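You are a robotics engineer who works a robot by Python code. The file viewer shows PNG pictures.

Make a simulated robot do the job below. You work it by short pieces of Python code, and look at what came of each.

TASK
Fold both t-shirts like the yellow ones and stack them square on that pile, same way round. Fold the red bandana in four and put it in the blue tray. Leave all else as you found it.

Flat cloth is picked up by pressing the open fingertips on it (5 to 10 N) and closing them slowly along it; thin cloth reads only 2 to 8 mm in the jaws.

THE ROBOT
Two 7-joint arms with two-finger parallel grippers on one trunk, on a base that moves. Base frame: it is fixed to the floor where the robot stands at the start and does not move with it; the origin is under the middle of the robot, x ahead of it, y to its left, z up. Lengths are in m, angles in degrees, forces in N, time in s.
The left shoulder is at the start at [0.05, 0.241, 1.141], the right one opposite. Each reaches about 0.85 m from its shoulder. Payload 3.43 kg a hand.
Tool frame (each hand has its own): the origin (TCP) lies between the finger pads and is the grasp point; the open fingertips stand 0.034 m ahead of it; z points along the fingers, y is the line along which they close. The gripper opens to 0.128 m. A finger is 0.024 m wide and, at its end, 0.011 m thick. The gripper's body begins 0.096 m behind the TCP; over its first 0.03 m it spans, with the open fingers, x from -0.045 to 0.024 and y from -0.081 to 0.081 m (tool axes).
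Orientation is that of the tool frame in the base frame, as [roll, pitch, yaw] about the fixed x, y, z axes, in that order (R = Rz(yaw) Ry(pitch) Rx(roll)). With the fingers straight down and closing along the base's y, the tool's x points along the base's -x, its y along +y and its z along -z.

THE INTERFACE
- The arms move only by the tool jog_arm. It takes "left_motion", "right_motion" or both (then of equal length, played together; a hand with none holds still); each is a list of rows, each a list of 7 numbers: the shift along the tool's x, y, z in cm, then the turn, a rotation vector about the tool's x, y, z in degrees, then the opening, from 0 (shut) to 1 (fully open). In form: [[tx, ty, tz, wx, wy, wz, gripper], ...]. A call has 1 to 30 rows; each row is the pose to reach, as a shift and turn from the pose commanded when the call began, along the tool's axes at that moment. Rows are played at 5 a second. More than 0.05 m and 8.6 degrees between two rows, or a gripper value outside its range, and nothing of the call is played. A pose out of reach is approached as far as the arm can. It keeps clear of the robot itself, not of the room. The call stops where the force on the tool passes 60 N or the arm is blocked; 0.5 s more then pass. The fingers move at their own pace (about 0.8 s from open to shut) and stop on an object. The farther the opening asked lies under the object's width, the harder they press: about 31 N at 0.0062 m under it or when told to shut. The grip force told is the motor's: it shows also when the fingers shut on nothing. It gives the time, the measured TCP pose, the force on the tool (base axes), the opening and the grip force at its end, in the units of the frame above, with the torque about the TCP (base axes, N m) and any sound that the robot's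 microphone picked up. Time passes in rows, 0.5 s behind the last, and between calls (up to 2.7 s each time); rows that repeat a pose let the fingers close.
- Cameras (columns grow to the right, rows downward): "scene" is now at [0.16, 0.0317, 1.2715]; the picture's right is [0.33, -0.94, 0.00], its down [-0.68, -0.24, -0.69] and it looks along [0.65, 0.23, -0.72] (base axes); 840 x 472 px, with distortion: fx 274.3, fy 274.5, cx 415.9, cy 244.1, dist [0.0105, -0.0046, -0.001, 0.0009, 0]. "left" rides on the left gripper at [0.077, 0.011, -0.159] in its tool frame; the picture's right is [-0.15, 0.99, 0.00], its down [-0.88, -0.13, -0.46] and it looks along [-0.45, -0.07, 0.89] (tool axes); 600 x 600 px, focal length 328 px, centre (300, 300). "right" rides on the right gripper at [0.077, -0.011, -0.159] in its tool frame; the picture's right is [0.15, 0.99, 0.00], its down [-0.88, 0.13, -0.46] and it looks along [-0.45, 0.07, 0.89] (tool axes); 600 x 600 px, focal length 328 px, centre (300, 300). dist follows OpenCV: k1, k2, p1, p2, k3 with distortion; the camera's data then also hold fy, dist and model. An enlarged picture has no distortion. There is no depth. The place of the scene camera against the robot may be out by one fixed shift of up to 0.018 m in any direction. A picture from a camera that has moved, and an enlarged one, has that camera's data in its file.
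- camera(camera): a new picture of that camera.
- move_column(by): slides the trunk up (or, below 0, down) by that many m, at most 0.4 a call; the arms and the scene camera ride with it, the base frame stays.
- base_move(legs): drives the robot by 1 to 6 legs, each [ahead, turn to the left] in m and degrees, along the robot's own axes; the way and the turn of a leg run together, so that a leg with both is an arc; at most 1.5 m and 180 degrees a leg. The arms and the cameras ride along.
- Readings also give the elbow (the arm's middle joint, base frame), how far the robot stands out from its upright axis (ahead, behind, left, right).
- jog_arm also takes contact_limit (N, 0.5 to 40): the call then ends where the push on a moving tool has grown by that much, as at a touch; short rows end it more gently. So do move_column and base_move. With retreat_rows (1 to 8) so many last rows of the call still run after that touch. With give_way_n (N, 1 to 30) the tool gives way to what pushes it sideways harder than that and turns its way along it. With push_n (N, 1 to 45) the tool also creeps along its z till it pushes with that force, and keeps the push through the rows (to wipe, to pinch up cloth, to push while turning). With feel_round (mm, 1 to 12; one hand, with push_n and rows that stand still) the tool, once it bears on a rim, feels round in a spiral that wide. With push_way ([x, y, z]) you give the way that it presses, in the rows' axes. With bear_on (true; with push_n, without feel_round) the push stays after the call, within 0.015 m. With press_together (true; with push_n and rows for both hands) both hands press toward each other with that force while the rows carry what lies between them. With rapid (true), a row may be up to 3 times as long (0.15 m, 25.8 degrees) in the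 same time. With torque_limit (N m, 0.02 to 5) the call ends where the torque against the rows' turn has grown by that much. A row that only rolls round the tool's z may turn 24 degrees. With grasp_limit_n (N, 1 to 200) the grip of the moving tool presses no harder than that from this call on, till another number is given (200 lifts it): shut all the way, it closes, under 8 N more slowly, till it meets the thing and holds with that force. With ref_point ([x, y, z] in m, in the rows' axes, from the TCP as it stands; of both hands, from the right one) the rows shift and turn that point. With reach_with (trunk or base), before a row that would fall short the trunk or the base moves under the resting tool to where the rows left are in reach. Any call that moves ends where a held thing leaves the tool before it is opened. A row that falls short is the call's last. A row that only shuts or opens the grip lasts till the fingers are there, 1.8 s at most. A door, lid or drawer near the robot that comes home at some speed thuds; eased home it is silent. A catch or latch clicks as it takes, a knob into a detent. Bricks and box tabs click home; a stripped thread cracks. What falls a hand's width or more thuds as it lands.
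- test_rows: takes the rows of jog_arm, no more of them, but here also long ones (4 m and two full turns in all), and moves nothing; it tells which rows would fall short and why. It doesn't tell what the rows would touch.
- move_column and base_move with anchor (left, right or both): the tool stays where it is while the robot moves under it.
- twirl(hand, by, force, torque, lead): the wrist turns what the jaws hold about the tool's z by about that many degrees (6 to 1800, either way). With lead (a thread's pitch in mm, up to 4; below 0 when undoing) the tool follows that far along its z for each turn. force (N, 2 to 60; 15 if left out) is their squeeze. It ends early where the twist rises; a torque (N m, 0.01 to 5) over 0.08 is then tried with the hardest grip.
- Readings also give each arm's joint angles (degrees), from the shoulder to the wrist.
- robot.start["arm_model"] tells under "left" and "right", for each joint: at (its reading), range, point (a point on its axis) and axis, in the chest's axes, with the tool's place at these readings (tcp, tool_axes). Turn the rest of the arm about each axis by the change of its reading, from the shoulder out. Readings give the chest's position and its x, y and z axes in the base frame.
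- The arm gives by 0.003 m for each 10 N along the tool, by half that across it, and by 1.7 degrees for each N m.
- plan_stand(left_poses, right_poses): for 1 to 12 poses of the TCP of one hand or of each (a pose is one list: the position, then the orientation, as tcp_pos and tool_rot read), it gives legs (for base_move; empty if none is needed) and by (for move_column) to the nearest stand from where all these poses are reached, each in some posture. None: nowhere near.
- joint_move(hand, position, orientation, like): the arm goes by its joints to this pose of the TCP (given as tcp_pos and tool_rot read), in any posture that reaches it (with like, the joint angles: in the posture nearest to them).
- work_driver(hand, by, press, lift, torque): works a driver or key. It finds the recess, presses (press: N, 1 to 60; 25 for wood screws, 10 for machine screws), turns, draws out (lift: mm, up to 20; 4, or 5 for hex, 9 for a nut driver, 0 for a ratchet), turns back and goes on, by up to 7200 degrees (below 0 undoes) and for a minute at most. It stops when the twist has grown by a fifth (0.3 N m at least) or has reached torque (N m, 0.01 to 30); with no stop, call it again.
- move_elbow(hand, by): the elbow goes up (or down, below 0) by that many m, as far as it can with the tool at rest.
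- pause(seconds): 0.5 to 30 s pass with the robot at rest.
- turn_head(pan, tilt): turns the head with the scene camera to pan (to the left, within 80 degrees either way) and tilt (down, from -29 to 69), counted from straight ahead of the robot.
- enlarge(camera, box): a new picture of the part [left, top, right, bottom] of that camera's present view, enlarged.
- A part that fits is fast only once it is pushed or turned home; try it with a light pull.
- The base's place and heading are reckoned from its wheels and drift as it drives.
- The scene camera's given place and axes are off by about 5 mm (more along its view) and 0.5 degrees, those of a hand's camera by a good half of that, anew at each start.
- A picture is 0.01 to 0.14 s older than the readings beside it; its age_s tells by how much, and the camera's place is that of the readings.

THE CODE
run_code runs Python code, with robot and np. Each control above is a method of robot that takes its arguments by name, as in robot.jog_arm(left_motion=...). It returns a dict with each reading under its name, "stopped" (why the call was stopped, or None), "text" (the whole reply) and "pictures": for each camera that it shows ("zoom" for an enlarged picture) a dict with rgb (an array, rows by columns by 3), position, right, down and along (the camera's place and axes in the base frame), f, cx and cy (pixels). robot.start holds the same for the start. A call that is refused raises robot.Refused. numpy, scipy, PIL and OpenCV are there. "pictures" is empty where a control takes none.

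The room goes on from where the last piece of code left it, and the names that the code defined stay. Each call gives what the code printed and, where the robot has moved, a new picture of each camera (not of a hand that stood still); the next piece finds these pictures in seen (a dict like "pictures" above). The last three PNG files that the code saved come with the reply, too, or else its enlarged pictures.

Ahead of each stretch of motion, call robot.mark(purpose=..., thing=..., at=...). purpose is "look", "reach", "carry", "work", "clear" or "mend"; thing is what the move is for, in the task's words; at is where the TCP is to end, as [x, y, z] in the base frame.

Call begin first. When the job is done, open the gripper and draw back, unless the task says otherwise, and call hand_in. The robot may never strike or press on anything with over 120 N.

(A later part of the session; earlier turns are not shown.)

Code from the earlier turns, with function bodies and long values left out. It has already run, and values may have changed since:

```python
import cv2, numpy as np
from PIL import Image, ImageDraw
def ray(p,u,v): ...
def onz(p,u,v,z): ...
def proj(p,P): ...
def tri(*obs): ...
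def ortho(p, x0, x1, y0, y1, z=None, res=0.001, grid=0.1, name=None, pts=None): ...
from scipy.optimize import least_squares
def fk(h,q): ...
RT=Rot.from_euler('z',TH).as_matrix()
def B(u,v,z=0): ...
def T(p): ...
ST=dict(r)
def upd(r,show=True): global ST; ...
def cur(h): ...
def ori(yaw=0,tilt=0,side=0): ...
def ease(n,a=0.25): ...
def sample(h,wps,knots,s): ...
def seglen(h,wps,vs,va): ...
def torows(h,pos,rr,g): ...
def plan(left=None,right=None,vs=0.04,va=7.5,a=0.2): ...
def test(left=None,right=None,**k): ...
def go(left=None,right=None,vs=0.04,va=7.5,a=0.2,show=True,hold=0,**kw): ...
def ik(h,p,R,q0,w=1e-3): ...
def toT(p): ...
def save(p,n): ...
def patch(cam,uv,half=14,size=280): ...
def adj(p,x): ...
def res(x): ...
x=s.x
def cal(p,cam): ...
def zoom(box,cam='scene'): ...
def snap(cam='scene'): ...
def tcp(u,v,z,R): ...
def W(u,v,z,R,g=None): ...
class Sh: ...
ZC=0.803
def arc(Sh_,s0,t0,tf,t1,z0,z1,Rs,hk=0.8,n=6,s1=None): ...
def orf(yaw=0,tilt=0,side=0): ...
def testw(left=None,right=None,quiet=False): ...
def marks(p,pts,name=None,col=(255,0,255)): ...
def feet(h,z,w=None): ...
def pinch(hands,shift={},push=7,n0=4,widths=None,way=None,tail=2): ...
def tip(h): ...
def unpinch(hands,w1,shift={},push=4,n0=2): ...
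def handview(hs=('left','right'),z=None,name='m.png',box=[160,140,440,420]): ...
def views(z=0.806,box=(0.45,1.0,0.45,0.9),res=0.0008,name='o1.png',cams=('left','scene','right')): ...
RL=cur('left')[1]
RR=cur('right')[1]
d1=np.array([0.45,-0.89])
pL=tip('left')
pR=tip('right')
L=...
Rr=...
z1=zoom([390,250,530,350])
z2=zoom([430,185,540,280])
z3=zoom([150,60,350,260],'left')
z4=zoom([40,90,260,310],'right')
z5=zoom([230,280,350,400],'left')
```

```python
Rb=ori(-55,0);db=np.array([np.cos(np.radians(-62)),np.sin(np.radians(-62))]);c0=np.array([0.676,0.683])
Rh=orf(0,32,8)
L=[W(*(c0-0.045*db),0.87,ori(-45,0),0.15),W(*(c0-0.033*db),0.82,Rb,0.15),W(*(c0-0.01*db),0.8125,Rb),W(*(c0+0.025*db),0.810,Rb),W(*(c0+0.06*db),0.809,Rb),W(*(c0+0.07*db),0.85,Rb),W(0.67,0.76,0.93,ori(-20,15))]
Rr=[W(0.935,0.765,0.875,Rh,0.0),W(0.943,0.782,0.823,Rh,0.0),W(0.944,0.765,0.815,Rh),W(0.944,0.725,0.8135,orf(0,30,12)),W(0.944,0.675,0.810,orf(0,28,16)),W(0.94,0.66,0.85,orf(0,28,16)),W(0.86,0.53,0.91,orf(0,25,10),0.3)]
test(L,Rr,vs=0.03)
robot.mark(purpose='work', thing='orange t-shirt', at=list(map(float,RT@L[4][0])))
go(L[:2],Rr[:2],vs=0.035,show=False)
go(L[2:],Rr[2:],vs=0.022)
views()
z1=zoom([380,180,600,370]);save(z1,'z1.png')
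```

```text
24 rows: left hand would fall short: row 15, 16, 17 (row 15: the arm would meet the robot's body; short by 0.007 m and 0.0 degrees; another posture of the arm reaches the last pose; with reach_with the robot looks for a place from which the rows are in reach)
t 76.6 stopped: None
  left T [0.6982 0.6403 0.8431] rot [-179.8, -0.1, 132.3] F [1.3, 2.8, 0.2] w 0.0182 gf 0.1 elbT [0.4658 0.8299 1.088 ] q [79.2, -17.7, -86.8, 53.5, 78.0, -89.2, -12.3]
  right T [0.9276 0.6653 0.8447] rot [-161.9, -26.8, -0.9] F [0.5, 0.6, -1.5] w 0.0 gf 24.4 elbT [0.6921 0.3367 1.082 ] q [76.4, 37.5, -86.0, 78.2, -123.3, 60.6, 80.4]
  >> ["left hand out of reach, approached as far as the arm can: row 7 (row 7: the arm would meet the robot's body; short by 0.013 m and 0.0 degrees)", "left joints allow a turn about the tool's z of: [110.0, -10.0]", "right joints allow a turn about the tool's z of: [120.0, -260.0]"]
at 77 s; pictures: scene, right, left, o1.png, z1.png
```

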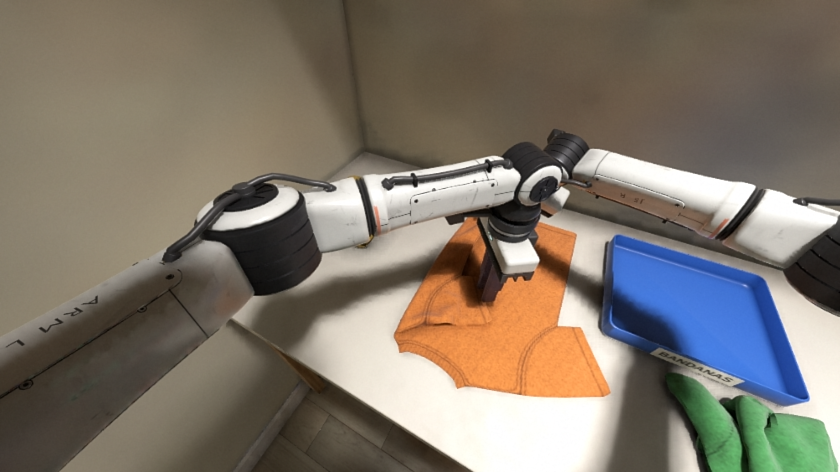

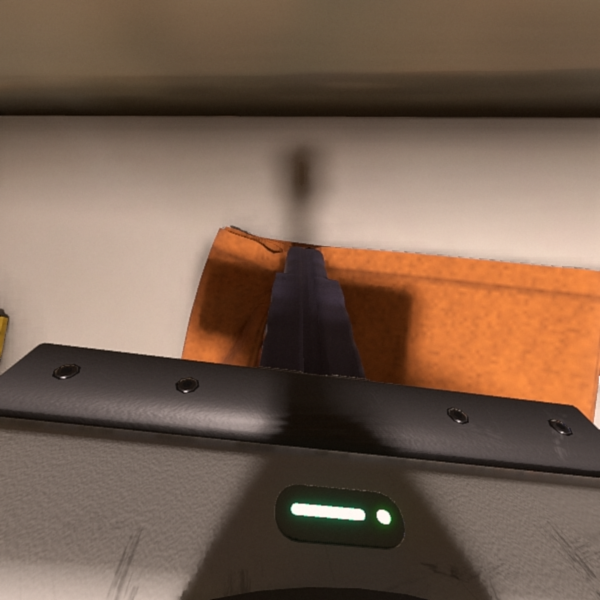

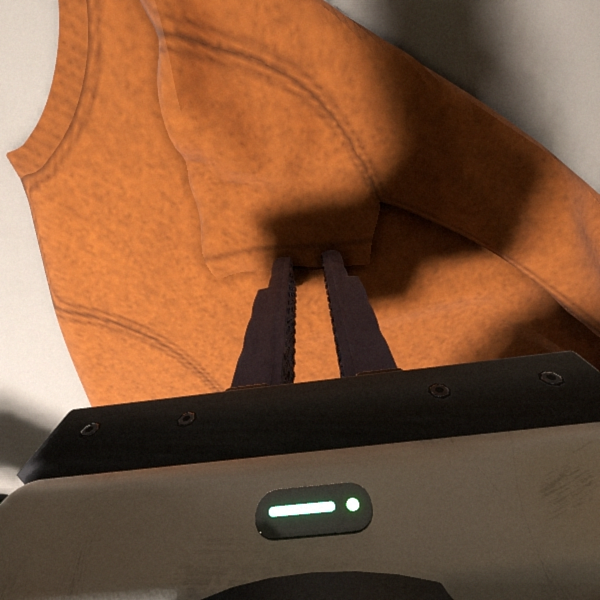

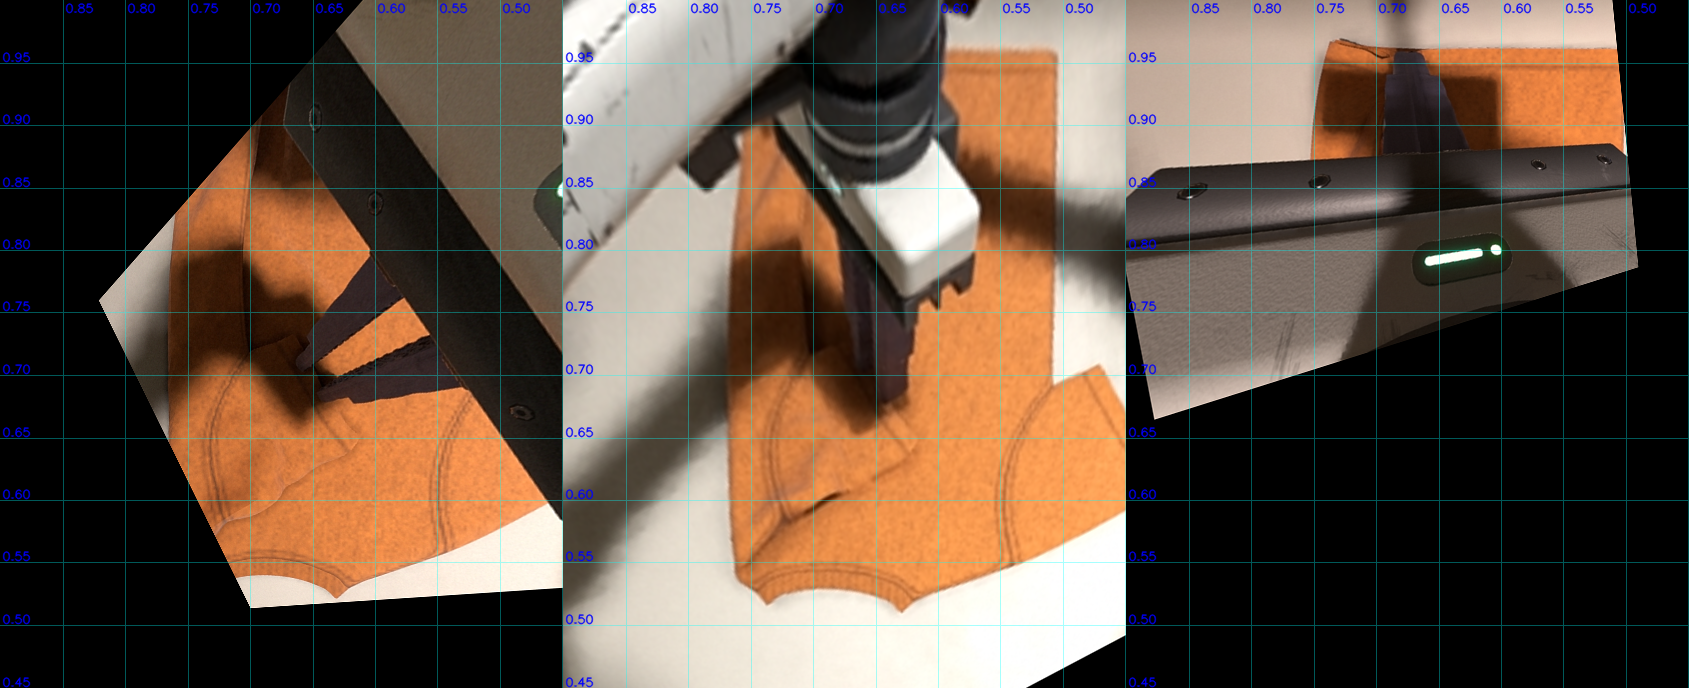

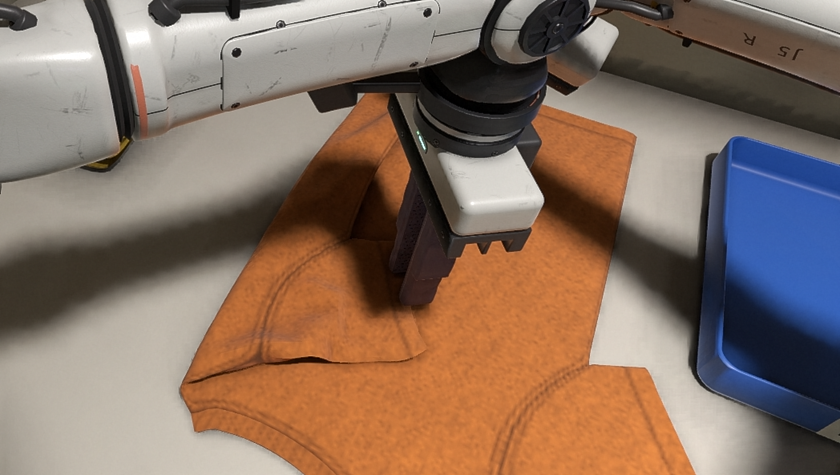

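```python
def ok(r): return 'every row is in reach' in r['text']
def gosafe(left=None,right=None,vs=0.04,va=7.5,a=0.2,**k):
    out=plan(left,right,vs,va,a);n=len(next(iter(out.values()))[0])
    idx=np.unique(np.round(np.linspace(0,n-1,min(n,30))).astype(int))
    r=robot.test_rows(**{h+'_motion':torows(h,*[x[idx] for x in v]) for h,v in out.items()})
    if not ok(r): print(n,r['text']);raise RuntimeError('would fall short')
    return go(left,right,vs,va,a,**k)
def base():
    x,y,h=ST['robot x, y, heading'];return T([x,y,0])[:2],h-7.4
def rb(x,y):
    c,h=base();h=np.radians(h);return c+x*np.array([np.cos(h),np.sin(h)])+y*np.array([-np.sin(h),np.cos(h)])
L=[W(0.695,0.66,0.86,ori(-50,3,0),0.2),W(*rb(0.56,0.22),0.94,ori(25,25),0.3)]
Rr=[W(0.93,0.66,0.86,orf(0,28,12),0.1),W(*rb(0.47,-0.24),0.94,orf(40,5),0.3)]
robot.mark(purpose='clear', thing='orange t-shirt', at=list(map(float,RT@L[-1][0])))
gosafe(L,Rr,show=False)
robot.mark(purpose='reach', thing='orange t-shirt', at=list(map(float,RT@np.array([0.79,0.78,0.97]))))
upd(robot.base_move(legs=[[0,-28]]));print(base())
sc=snap()
ortho(sc,0.42,1.05,0.3,1.15,z=0.804,res=0.0007,grid=0.05,name='o2.png');
```

```text
t 81.6 stopped: None
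  left T [0.7752 0.7779 0.976 ] rot [180.0, 25.0, -176.2] F [0.4, 0.2, 0.7] w 0.0372 gf 0.0 elbT [0.5024 1.0188 1.12  ] q [82.6, 48.7, -71.8, 106.8, 68.9, -88.4, 51.8]
  right T [0.6965 0.3166 0.9748] rot [-179.9, -5.0, 18.5] F [0.2, -1.4, -0.4] w 0.0372 gf 0.0 elbT [0.4861 0.0861 1.155 ] q [92.7, 51.5, -81.1, 105.1, -88.7, 96.4, 42.1]
(array([0.2299, 0.5599]), -0.5)
at 82 s; pictures: scene, right, left, o2.png
```

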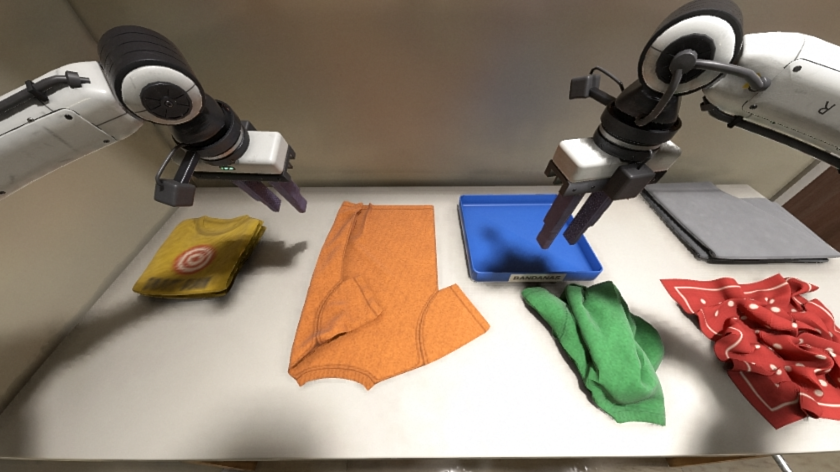

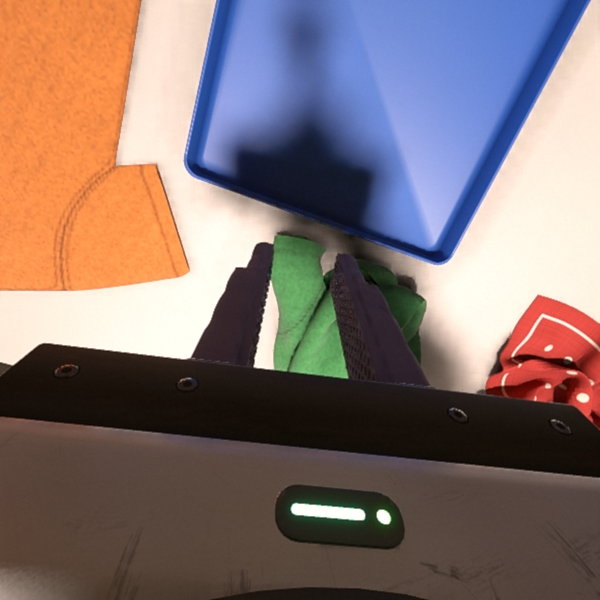

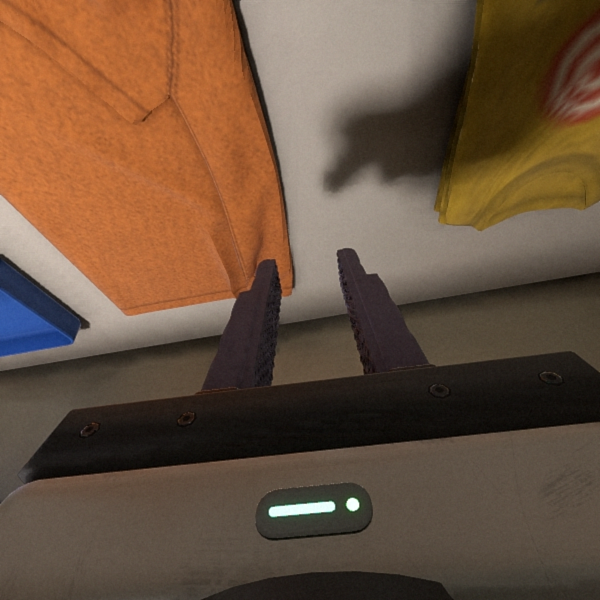

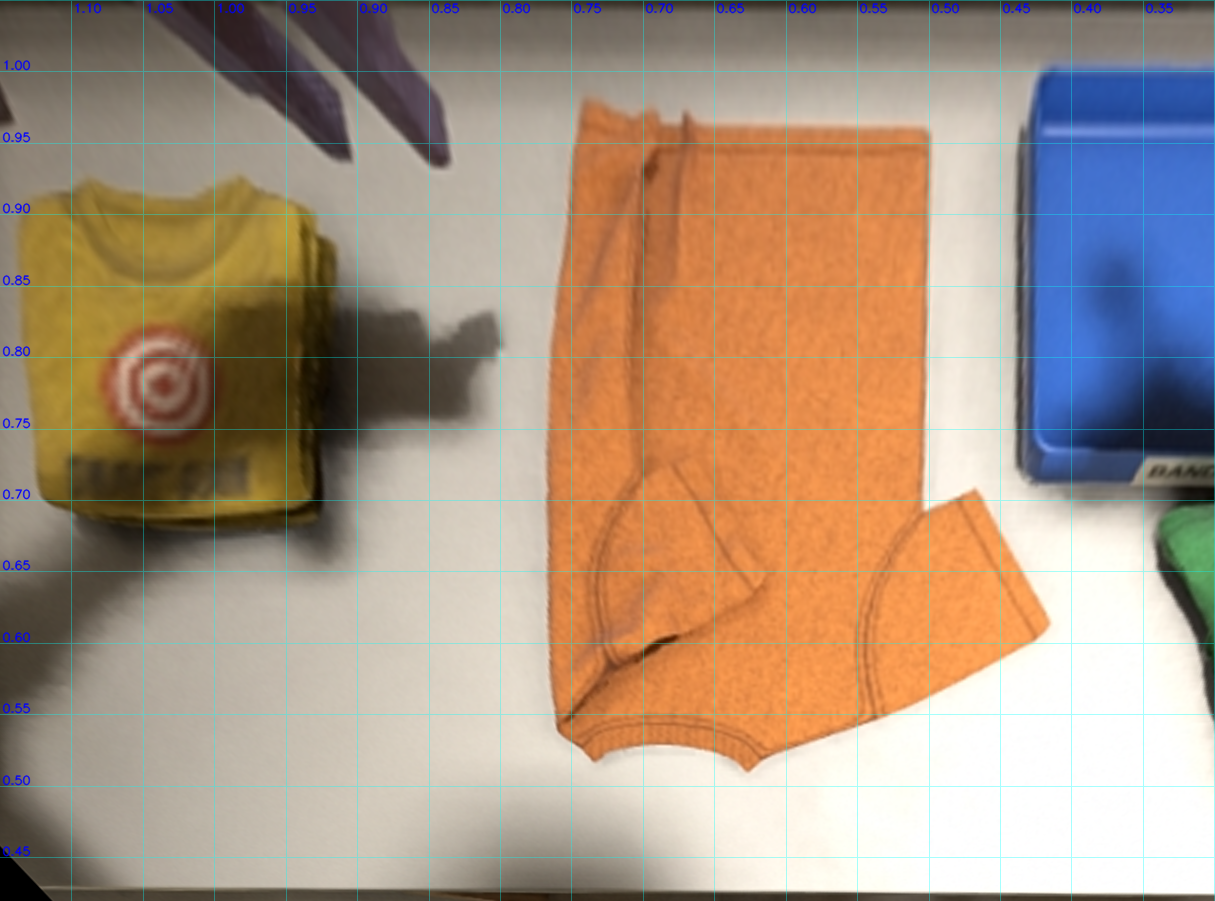

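```python
cuffn=np.array([0.613,0.416]);cufff=np.array([0.707,0.467]);cd=(cufff-cuffn)/np.linalg.norm(cufff-cuffn);inw=np.array([-cd[1],cd[0]])
pr=cuffn+0.45*(cufff-cuffn)+0.027*inw;print(pr,inw,np.degrees(np.arctan2(cd[1],cd[0])))
pl=np.array([0.936,0.528])
g1_=0.038/0.128
I=Sh((0,0),0)
for tl0,sideL,tR,sideR in [(32,-35,0,0),(32,-42,15,0),(32,-25,15,0),(32,-42,25,-10),(32,-15,25,0)]:
    RL0=ori(-1,tl0);RR0=orf(28,5)
    L=[W(0.90,0.58,0.87,RL0,g1_),W(*pl,ZC+0.02,RL0)]
    Rr=[W(0.65,0.43,0.87,RR0,g1_),W(*pr,ZC+0.02,RR0)]
    La=arc(I,0.936,0.544,0.57,0.592,ZC,ZC+0.016,[RL0,ori(-1,28,sideL)],hk=0.8)
    Ra=arc(I,0.634,0.476,0.586,0.685,ZC,ZC+0.025,[RR0,orf(-28,tR,sideR)],hk=0.75,s1=0.64)
    Lb=[W(0.936,0.66,0.812,ori(-1,28,sideL))];Rb_=[W(0.672,0.745,0.818,orf(-28,tR,sideR+10))]
    print(tl0,sideL,tR,sideR,end=' ');testw(L+[W(*pl,ZC,RL0)]+La+Lb,Rr+[W(*pr,ZC,RR0)]+Ra+Rb_)
```

```text
[0.6424 0.4627] [-0.4769  0.879 ] 28.482185747040457
32 -35 0 0 every row is in reach
32 -42 15 0 right hand would fall short: row 10 (row 10: the arm would meet the robot's body; short by 0.028 m and 4.0 degrees; no clear posture reaches the last pose from here; it does with the tool turned by [13.0, -6.0, 4.0] degrees about the base axes; with reach_with the robot looks for a place from which the rows are in reach)
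32 -25 15 0 right hand would fall short: row 10 (row 10: the arm would meet the robot's body; short by 0.028 m and 4.0 degrees; no clear posture reaches the last pose from here; it does with the tool turned by [13.0, -6.0, 4.0] degrees about the base axes; with reach_with the robot looks for a place from which the rows are in reach)
32 -42 25 -10 right hand would fall short: row 8, 9, 10 (row 8: the arm would meet the robot's body; short by 0.012 m and 2.0 degrees; no clear posture reaches the last pose from here; it does with the tool turned by [25.0, -10.0, 13.0] degrees about the base axes; with reach_with the robot looks for a place from which the rows are in reach)
32 -15 25 0 right hand would fall short: row 9, 10 (row 9: the arm would meet the robot's body; short by 0.015 m and 3.0 degrees; no clear posture reaches the last pose from here; it does with the tool turned by [12.0, -6.0, 6.0] degrees about the base axes; with reach_with the robot looks for a place from which the rows are in reach)
at 82 s; pictures: scene
```

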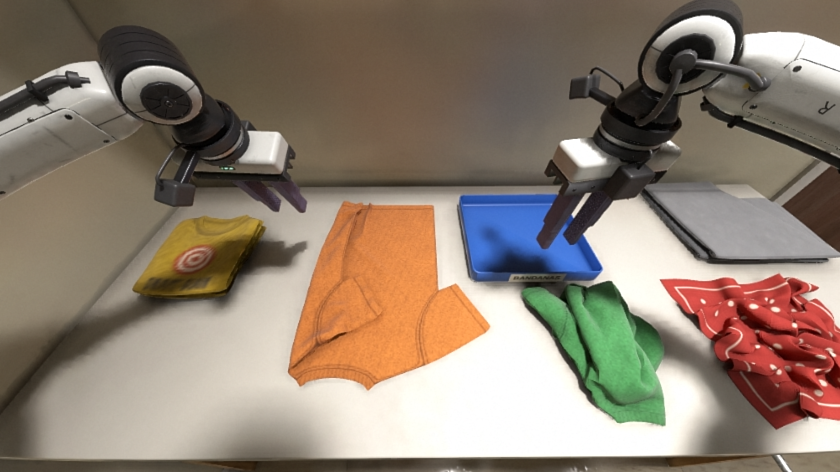

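```python
RL0=ori(-1,32);RR0=orf(28,0)
L=[W(0.90,0.58,0.87,RL0,g1_),W(*pl,ZC+0.018,RL0)]
Rr=[W(0.65,0.43,0.87,RR0,g1_),W(*pr,ZC+0.018,RR0)]
robot.mark(purpose='reach', thing='orange t-shirt', at=list(map(float,RT@Rr[-1][0])))
gosafe(L,Rr)
zl,zr=handview()
```

```text
t 83.8 stopped: None
  left T [0.9175 0.5279 0.8559] rot [179.6, 31.9, -173.7] F [-0.4, 0.4, 0.0] w 0.0372 gf 0.1 elbT [0.5802 0.7404 1.076 ] q [76.9, -7.0, -81.0, 41.9, 48.0, -66.9, 53.6]
  right T [0.6424 0.4627 0.8544] rot [-179.9, 0.2, 35.3] F [0.7, 0.1, -1.1] w 0.0372 gf 0.0 elbT [0.5523 0.1763 1.1   ] q [81.1, 30.3, -89.2, 106.9, -98.2, 88.8, 48.3]
  >> ["left joints allow a turn about the tool's z of: [230.0, -130.0]", "right joints allow a turn about the tool's z of: [120.0, -220.0]"]
at 84 s; pictures: scene, right, left, m.png
```

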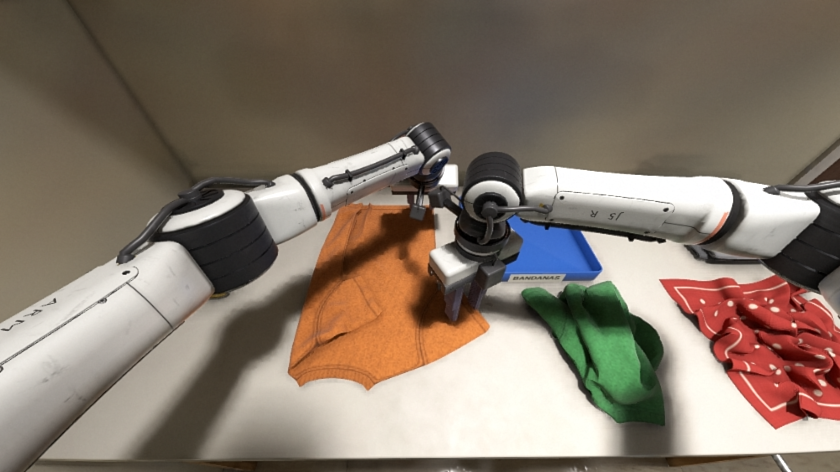

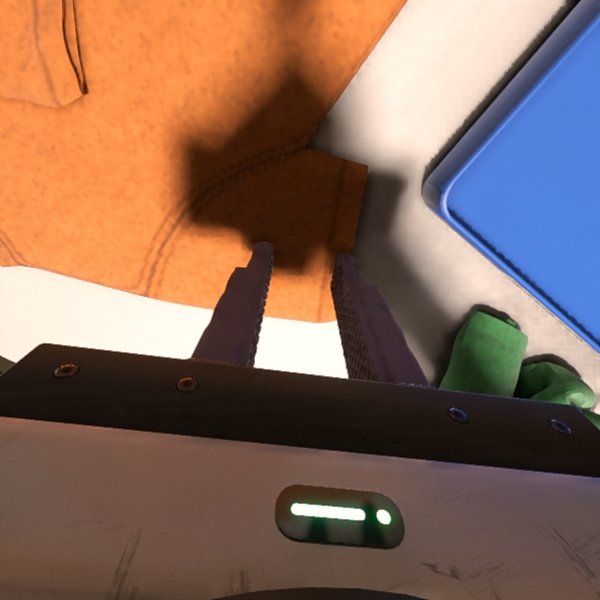

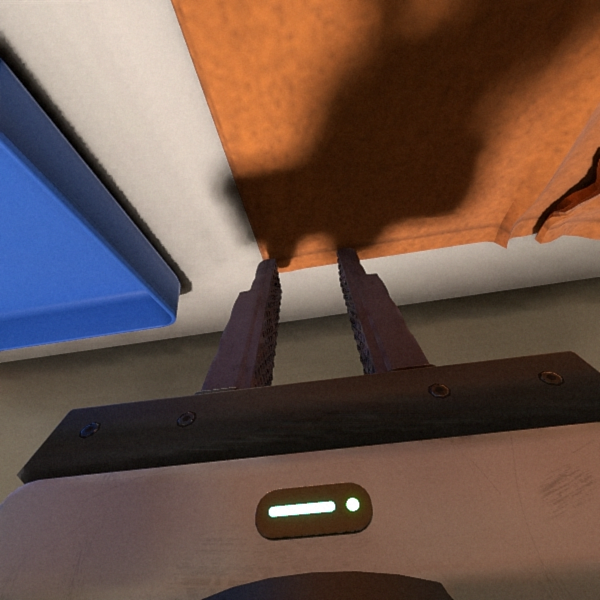

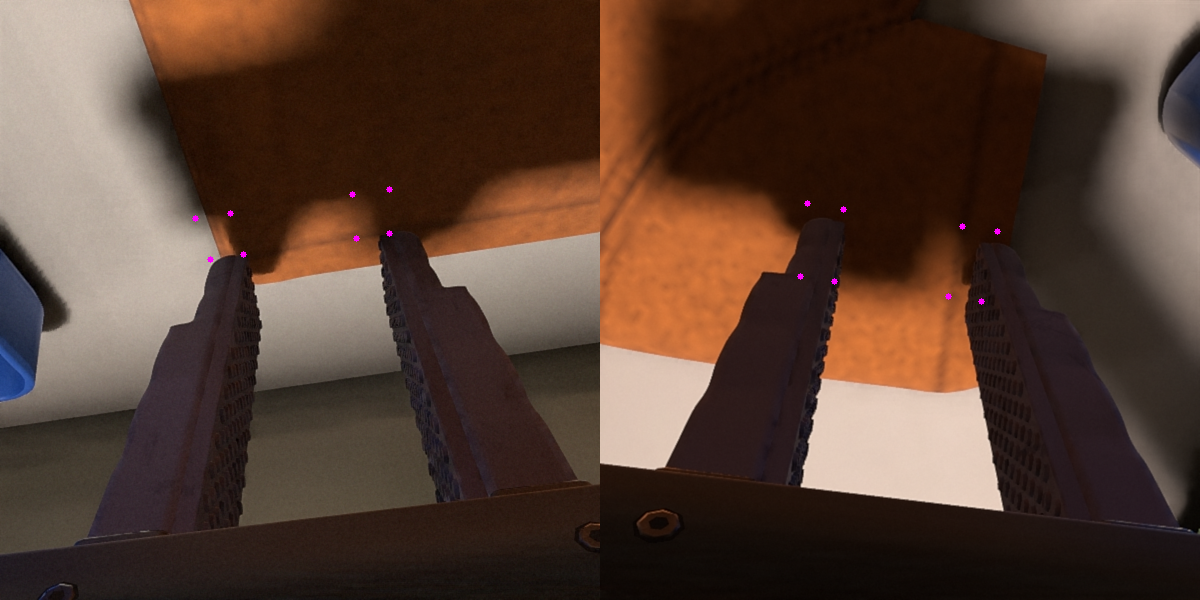

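```python
TIPOBS=[]
for h,px_ in (('left',(313.5,245.5)),('right',(310.5,233))):
    raw=toT(robot.enlarge(camera=h,box=[160,140,440,420])['pictures']['zoom']);p,R=cur(h)
    TIPOBS.append((h,raw,px_,p+R@np.array([0.012,0,0.034])))
def res2(x):
    out=list(res(x));cs={'left':x[6:12],'right':x[12:18]}
    for h,raw,px_,P in TIPOBS:
        o,d=ray(adj(raw,cs[h]),*px_);out+=list(np.cross(d,P-o)/0.0005)
    return np.array(out)
s=least_squares(res2,x);x2=s.x
print(x2[:18].reshape(3,6),x2[18],np.abs(s.fun).max())
CAL={'scene':x2[0:6],'left':x2[6:12],'right':x2[12:18]}
zl,zr=handview()
sc=snap();print('cuff far',onz(sc,457,284,ZC),onz(snap('right'),368,166,ZC))
```

```text
[[ 0.0082  0.0021 -0.0073  0.0085  0.006   0.0048]
 [-0.0052 -0.0009  0.      0.0017 -0.004   0.0004]
 [-0.0017  0.0027  0.0009  0.0002  0.0004 -0.0004]] 0.8051698228010461 1.8581628300622015
cuff far [0.7077 0.4599 0.803 ] [0.7121 0.4651 0.803 ]
at 84 s; pictures: m.png
```

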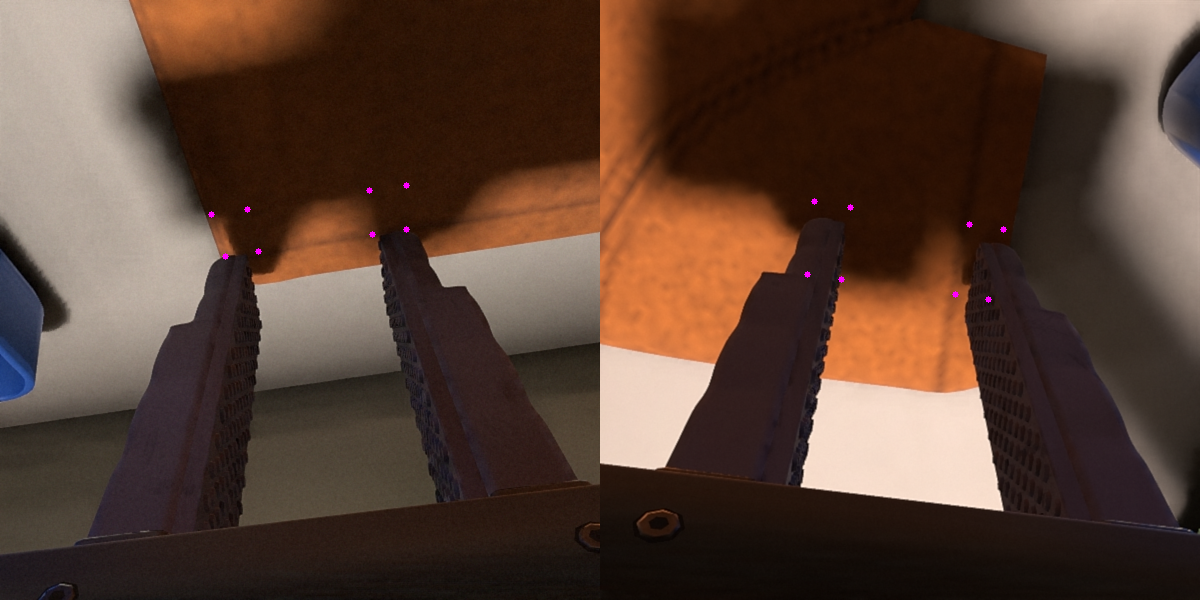

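```python
pl=pl+[0.002,-0.004];pr=pr-0.006*inw
go([W(*pl,ZC+0.003,RL0)],[W(*pr,ZC+0.003,RR0)],vs=0.015,show=False)
pinch(['left','right'],{'left':np.array([0,1.]),'right':inw},push=7,tail=3)
zl,zr=handview()
sc=snap()
ortho(sc,0.42,1.05,0.3,1.0,z=0.804,res=0.0007,grid=0.05,name='o2.png');
print(tip('left'),tip('right'))
```

```text
t 87.1 stopped: None
  left T [0.9228 0.5378 0.8375] rot [-179.3, 32.5, -173.5] F [-1.5, -0.5, 7.6] w 0.0034 gf 30.8 elbT [0.5791 0.7476 1.065 ] q [74.7, -5.6, -80.6, 41.4, 46.9, -63.7, 52.7]
  right T [0.641  0.4715 0.8363] rot [179.8, -0.6, 35.3] F [1.2, -0.6, 7.4] w 0.0067 gf 3.7 elbT [0.5542 0.1831 1.09  ] q [79.2, 28.9, -90.4, 106.3, -101.2, 87.1, 49.4]
  >> ['left_mean force: [-1.25, -0.96, 7.63]', 'right_mean force: [1.96, -1.74, 7.84]', "left joints allow a turn about the tool's z of: [230.0, -130.0]", "right joints allow a turn about the tool's z of: [130.0, -220.0]"]
[0.941  0.5371 0.8024] [0.6413 0.4715 0.8022]
at 87 s; pictures: scene, right, left, m.png, o2.png
```

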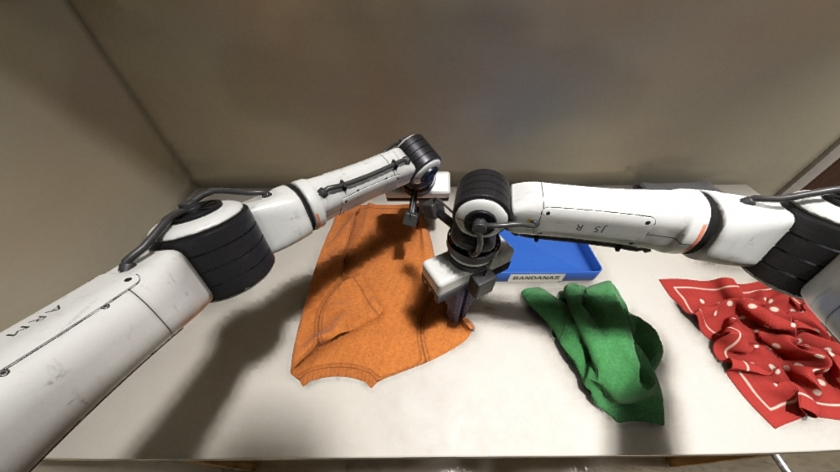

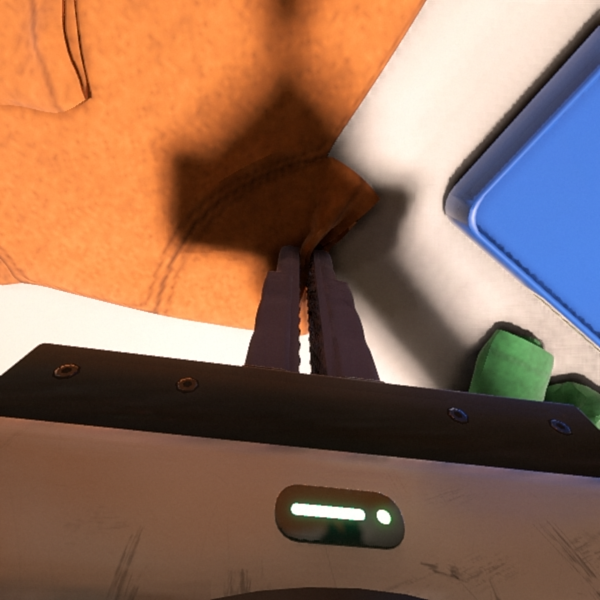

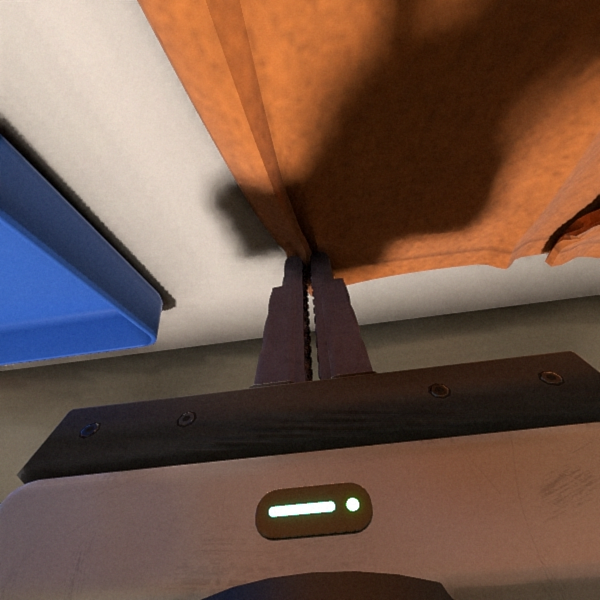

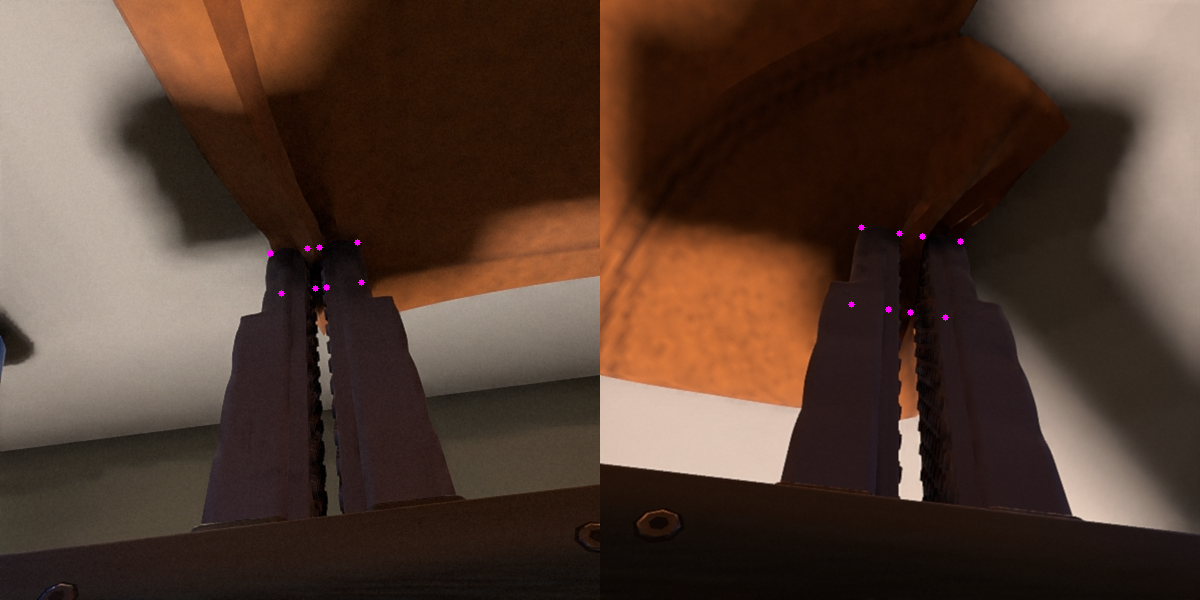

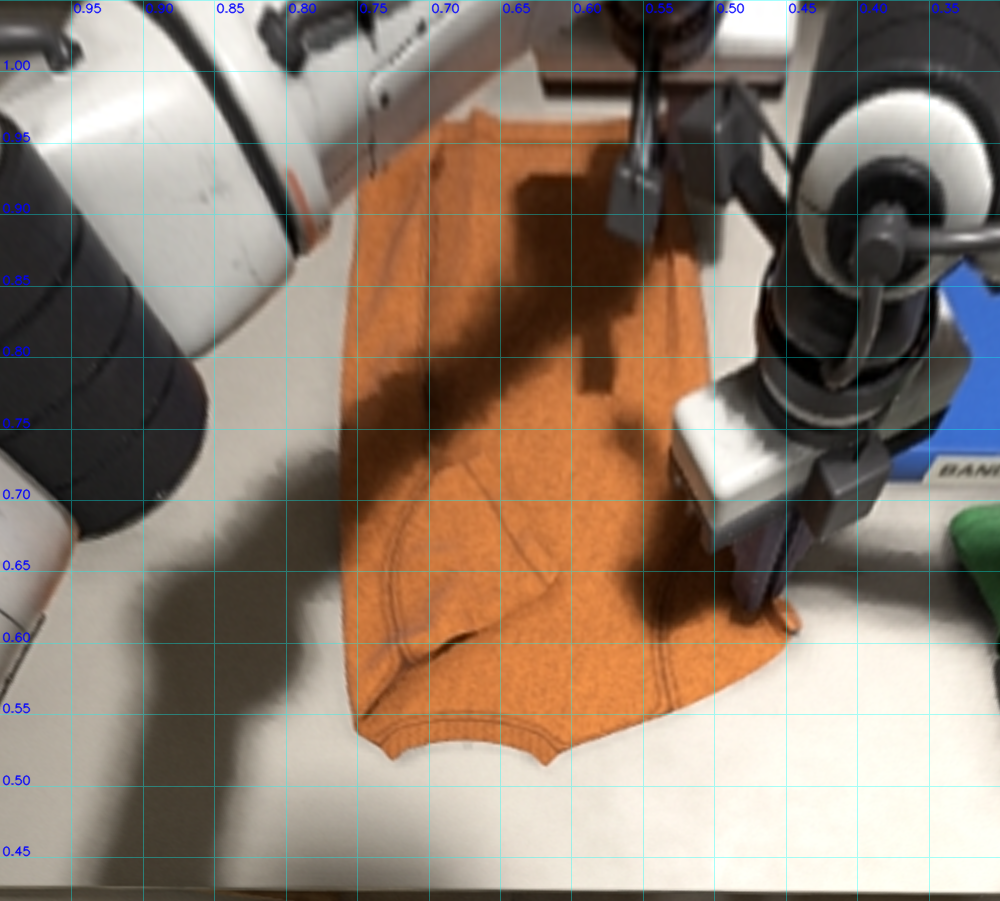

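```python
pL=tip('left');pR=tip('right')
La=arc(I,pL[0],pL[1],pL[1]+0.028,0.590,ZC,ZC+0.017,[cur('left')[1],ori(-1,28,-33)],hk=0.8)
Ra=arc(I,pR[0],pR[1],0.579,0.679,ZC,ZC+0.025,[cur('right')[1],orf(-24,0,0)],hk=0.75,s1=0.644)
robot.mark(purpose='work', thing='orange t-shirt', at=list(map(float,RT@Ra[-1][0])))
gosafe(La,Ra,vs=0.025,va=6)
views()
```

```text
t 90.1 stopped: None
  left T [0.9256 0.6092 0.8465] rot [-144.1, 22.9, -157.2] F [0.5, 0.9, -0.1] w 0.0032 gf 30.9 elbT [0.5584 0.8754 1.02  ] q [64.1, 17.8, -61.6, 58.1, 69.3, -51.9, 38.3]
  right T [0.6427 0.6801 0.8577] rot [179.7, 0.3, -16.2] F [-0.7, -0.6, 0.1] w 0.0034 gf 31.3 elbT [0.5786 0.3867 1.099 ] q [81.7, -9.6, -89.2, 72.0, -98.1, 89.7, 104.8]
  >> ["left joints allow a turn about the tool's z of: [210.0, -140.0]", "right joints allow a turn about the tool's z of: [70.0, -60.0]"]
at 90 s; pictures: scene, right, left, o1.png
```

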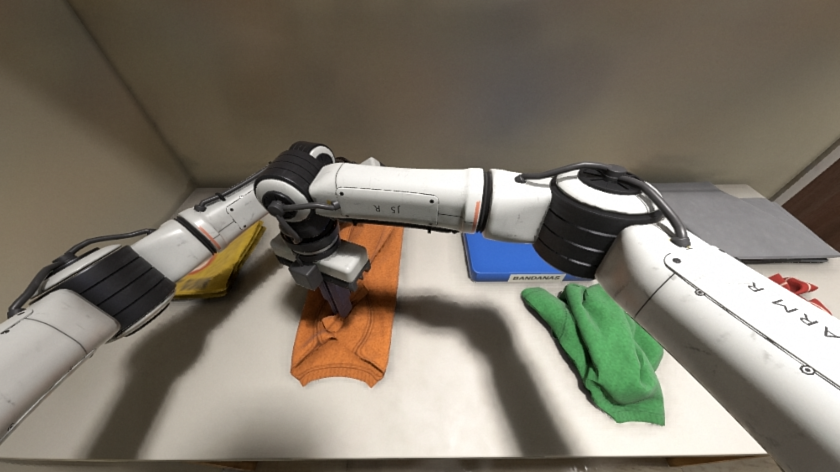

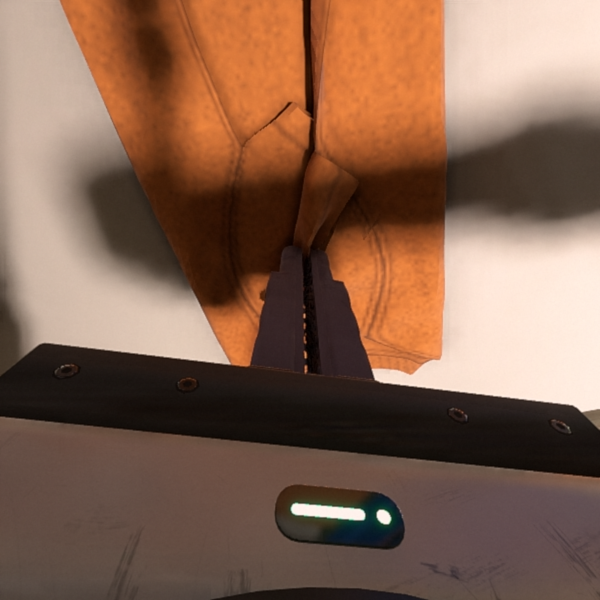

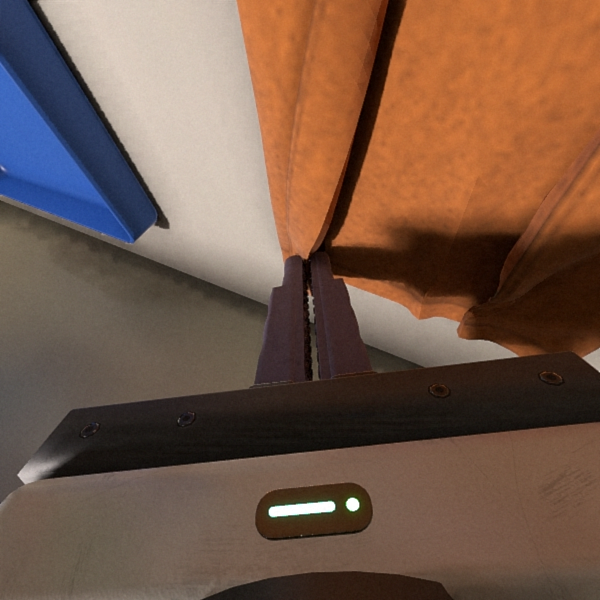

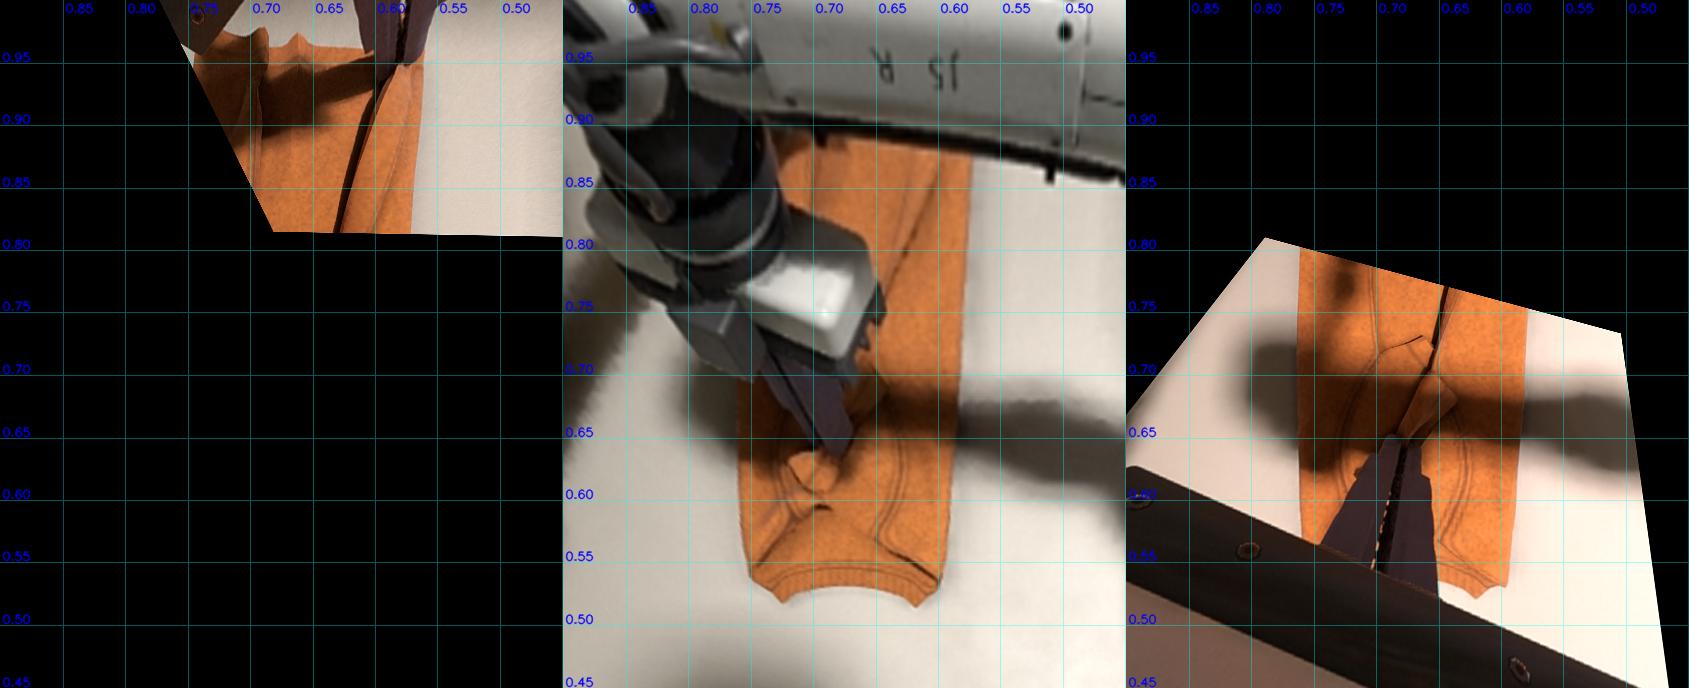

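```python
pL=tip('left');pR=tip('right');RL=cur('left')[1];RR=cur('right')[1]
db=np.array([np.cos(np.radians(55)),np.sin(np.radians(55))])
L1=[W(pL[0],pL[1]+0.001,0.817,ori(-1,28,-24),0.14)];R1=[W(*(pR[:2]+0.004*db),0.8185,RR,0.14)]
L2=[W(pL[0],pL[1]+0.025,0.8135,ori(-1,28,-14),0.14),W(pL[0],pL[1]+0.07,0.812,ori(-1,28,-12),0.14),W(pL[0]-0.01,pL[1]+0.09,0.86,ori(-1,28,-12),0.2),W(0.80,0.84,0.93,ori(-20,20,-10),0.3)]
R2=[W(*(pR[:2]+0.03*db),0.8175,orf(-24,0,5),0.14),W(*(pR[:2]+0.075*db),0.817,orf(-24,0,12),0.14),W(*(pR[:2]+0.075*db),0.86,orf(-20,0,14),0.2),W(0.66,0.47,0.93,orf(0,5,10),0.3)]
test(L1+L2,R1+R2,vs=0.025)
```

```text
23 rows: every row is in reach
at 90 s; pictures: scene
```

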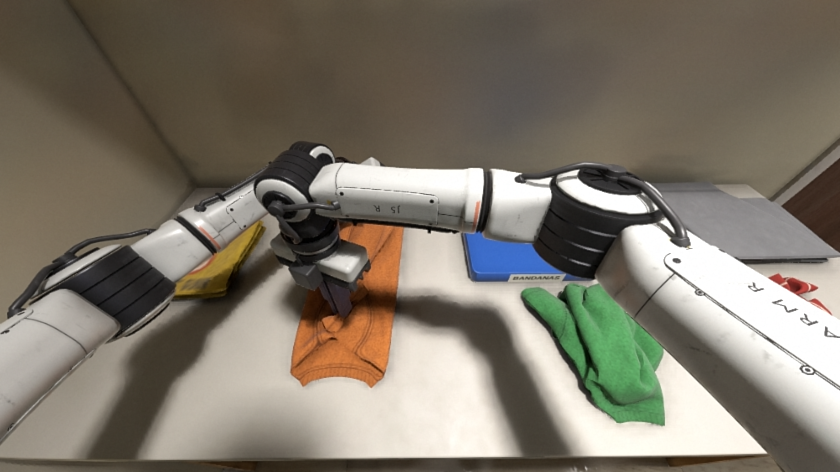

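```python
robot.mark(purpose='clear', thing='orange t-shirt', at=list(map(float,RT@R2[-1][0])))
go(L1,R1,vs=0.01,va=5,hold=1,show=False)
go(L2[:3],R2[:3],vs=0.022,show=False)
go(L2[3:],R2[3:])
z1=zoom([240,190,480,400]);save(z1,'z1.png')
ortho(z1,0.48,1.02,0.5,0.85,z=0.808,res=0.0006,grid=0.05,name='o2.png');
```

```text
t 94.9 stopped: None
  left T [0.7912 0.8487 0.9661] rot [-169.1, 19.5, 171.4] F [0.7, 1.2, 0.5] w 0.0372 gf 0.1 elbT [0.4713 1.043  1.101 ] q [74.6, 55.2, -60.0, 89.3, 86.4, -85.4, 13.5]
  right T [0.6562 0.4638 0.9647] rot [-170.0, -4.9, 6.4] F [0.7, 1.0, -0.8] w 0.0384 gf 0.1 elbT [0.5383 0.1459 1.136 ] q [87.7, 36.8, -77.1, 111.7, -89.6, 90.5, 74.8]
  >> ["left joints allow a turn about the tool's z of: [180.0, -160.0]", "right joints allow a turn about the tool's z of: [90.0, -240.0]"]
at 95 s; pictures: scene, right, left, z1.png, o2.png
```

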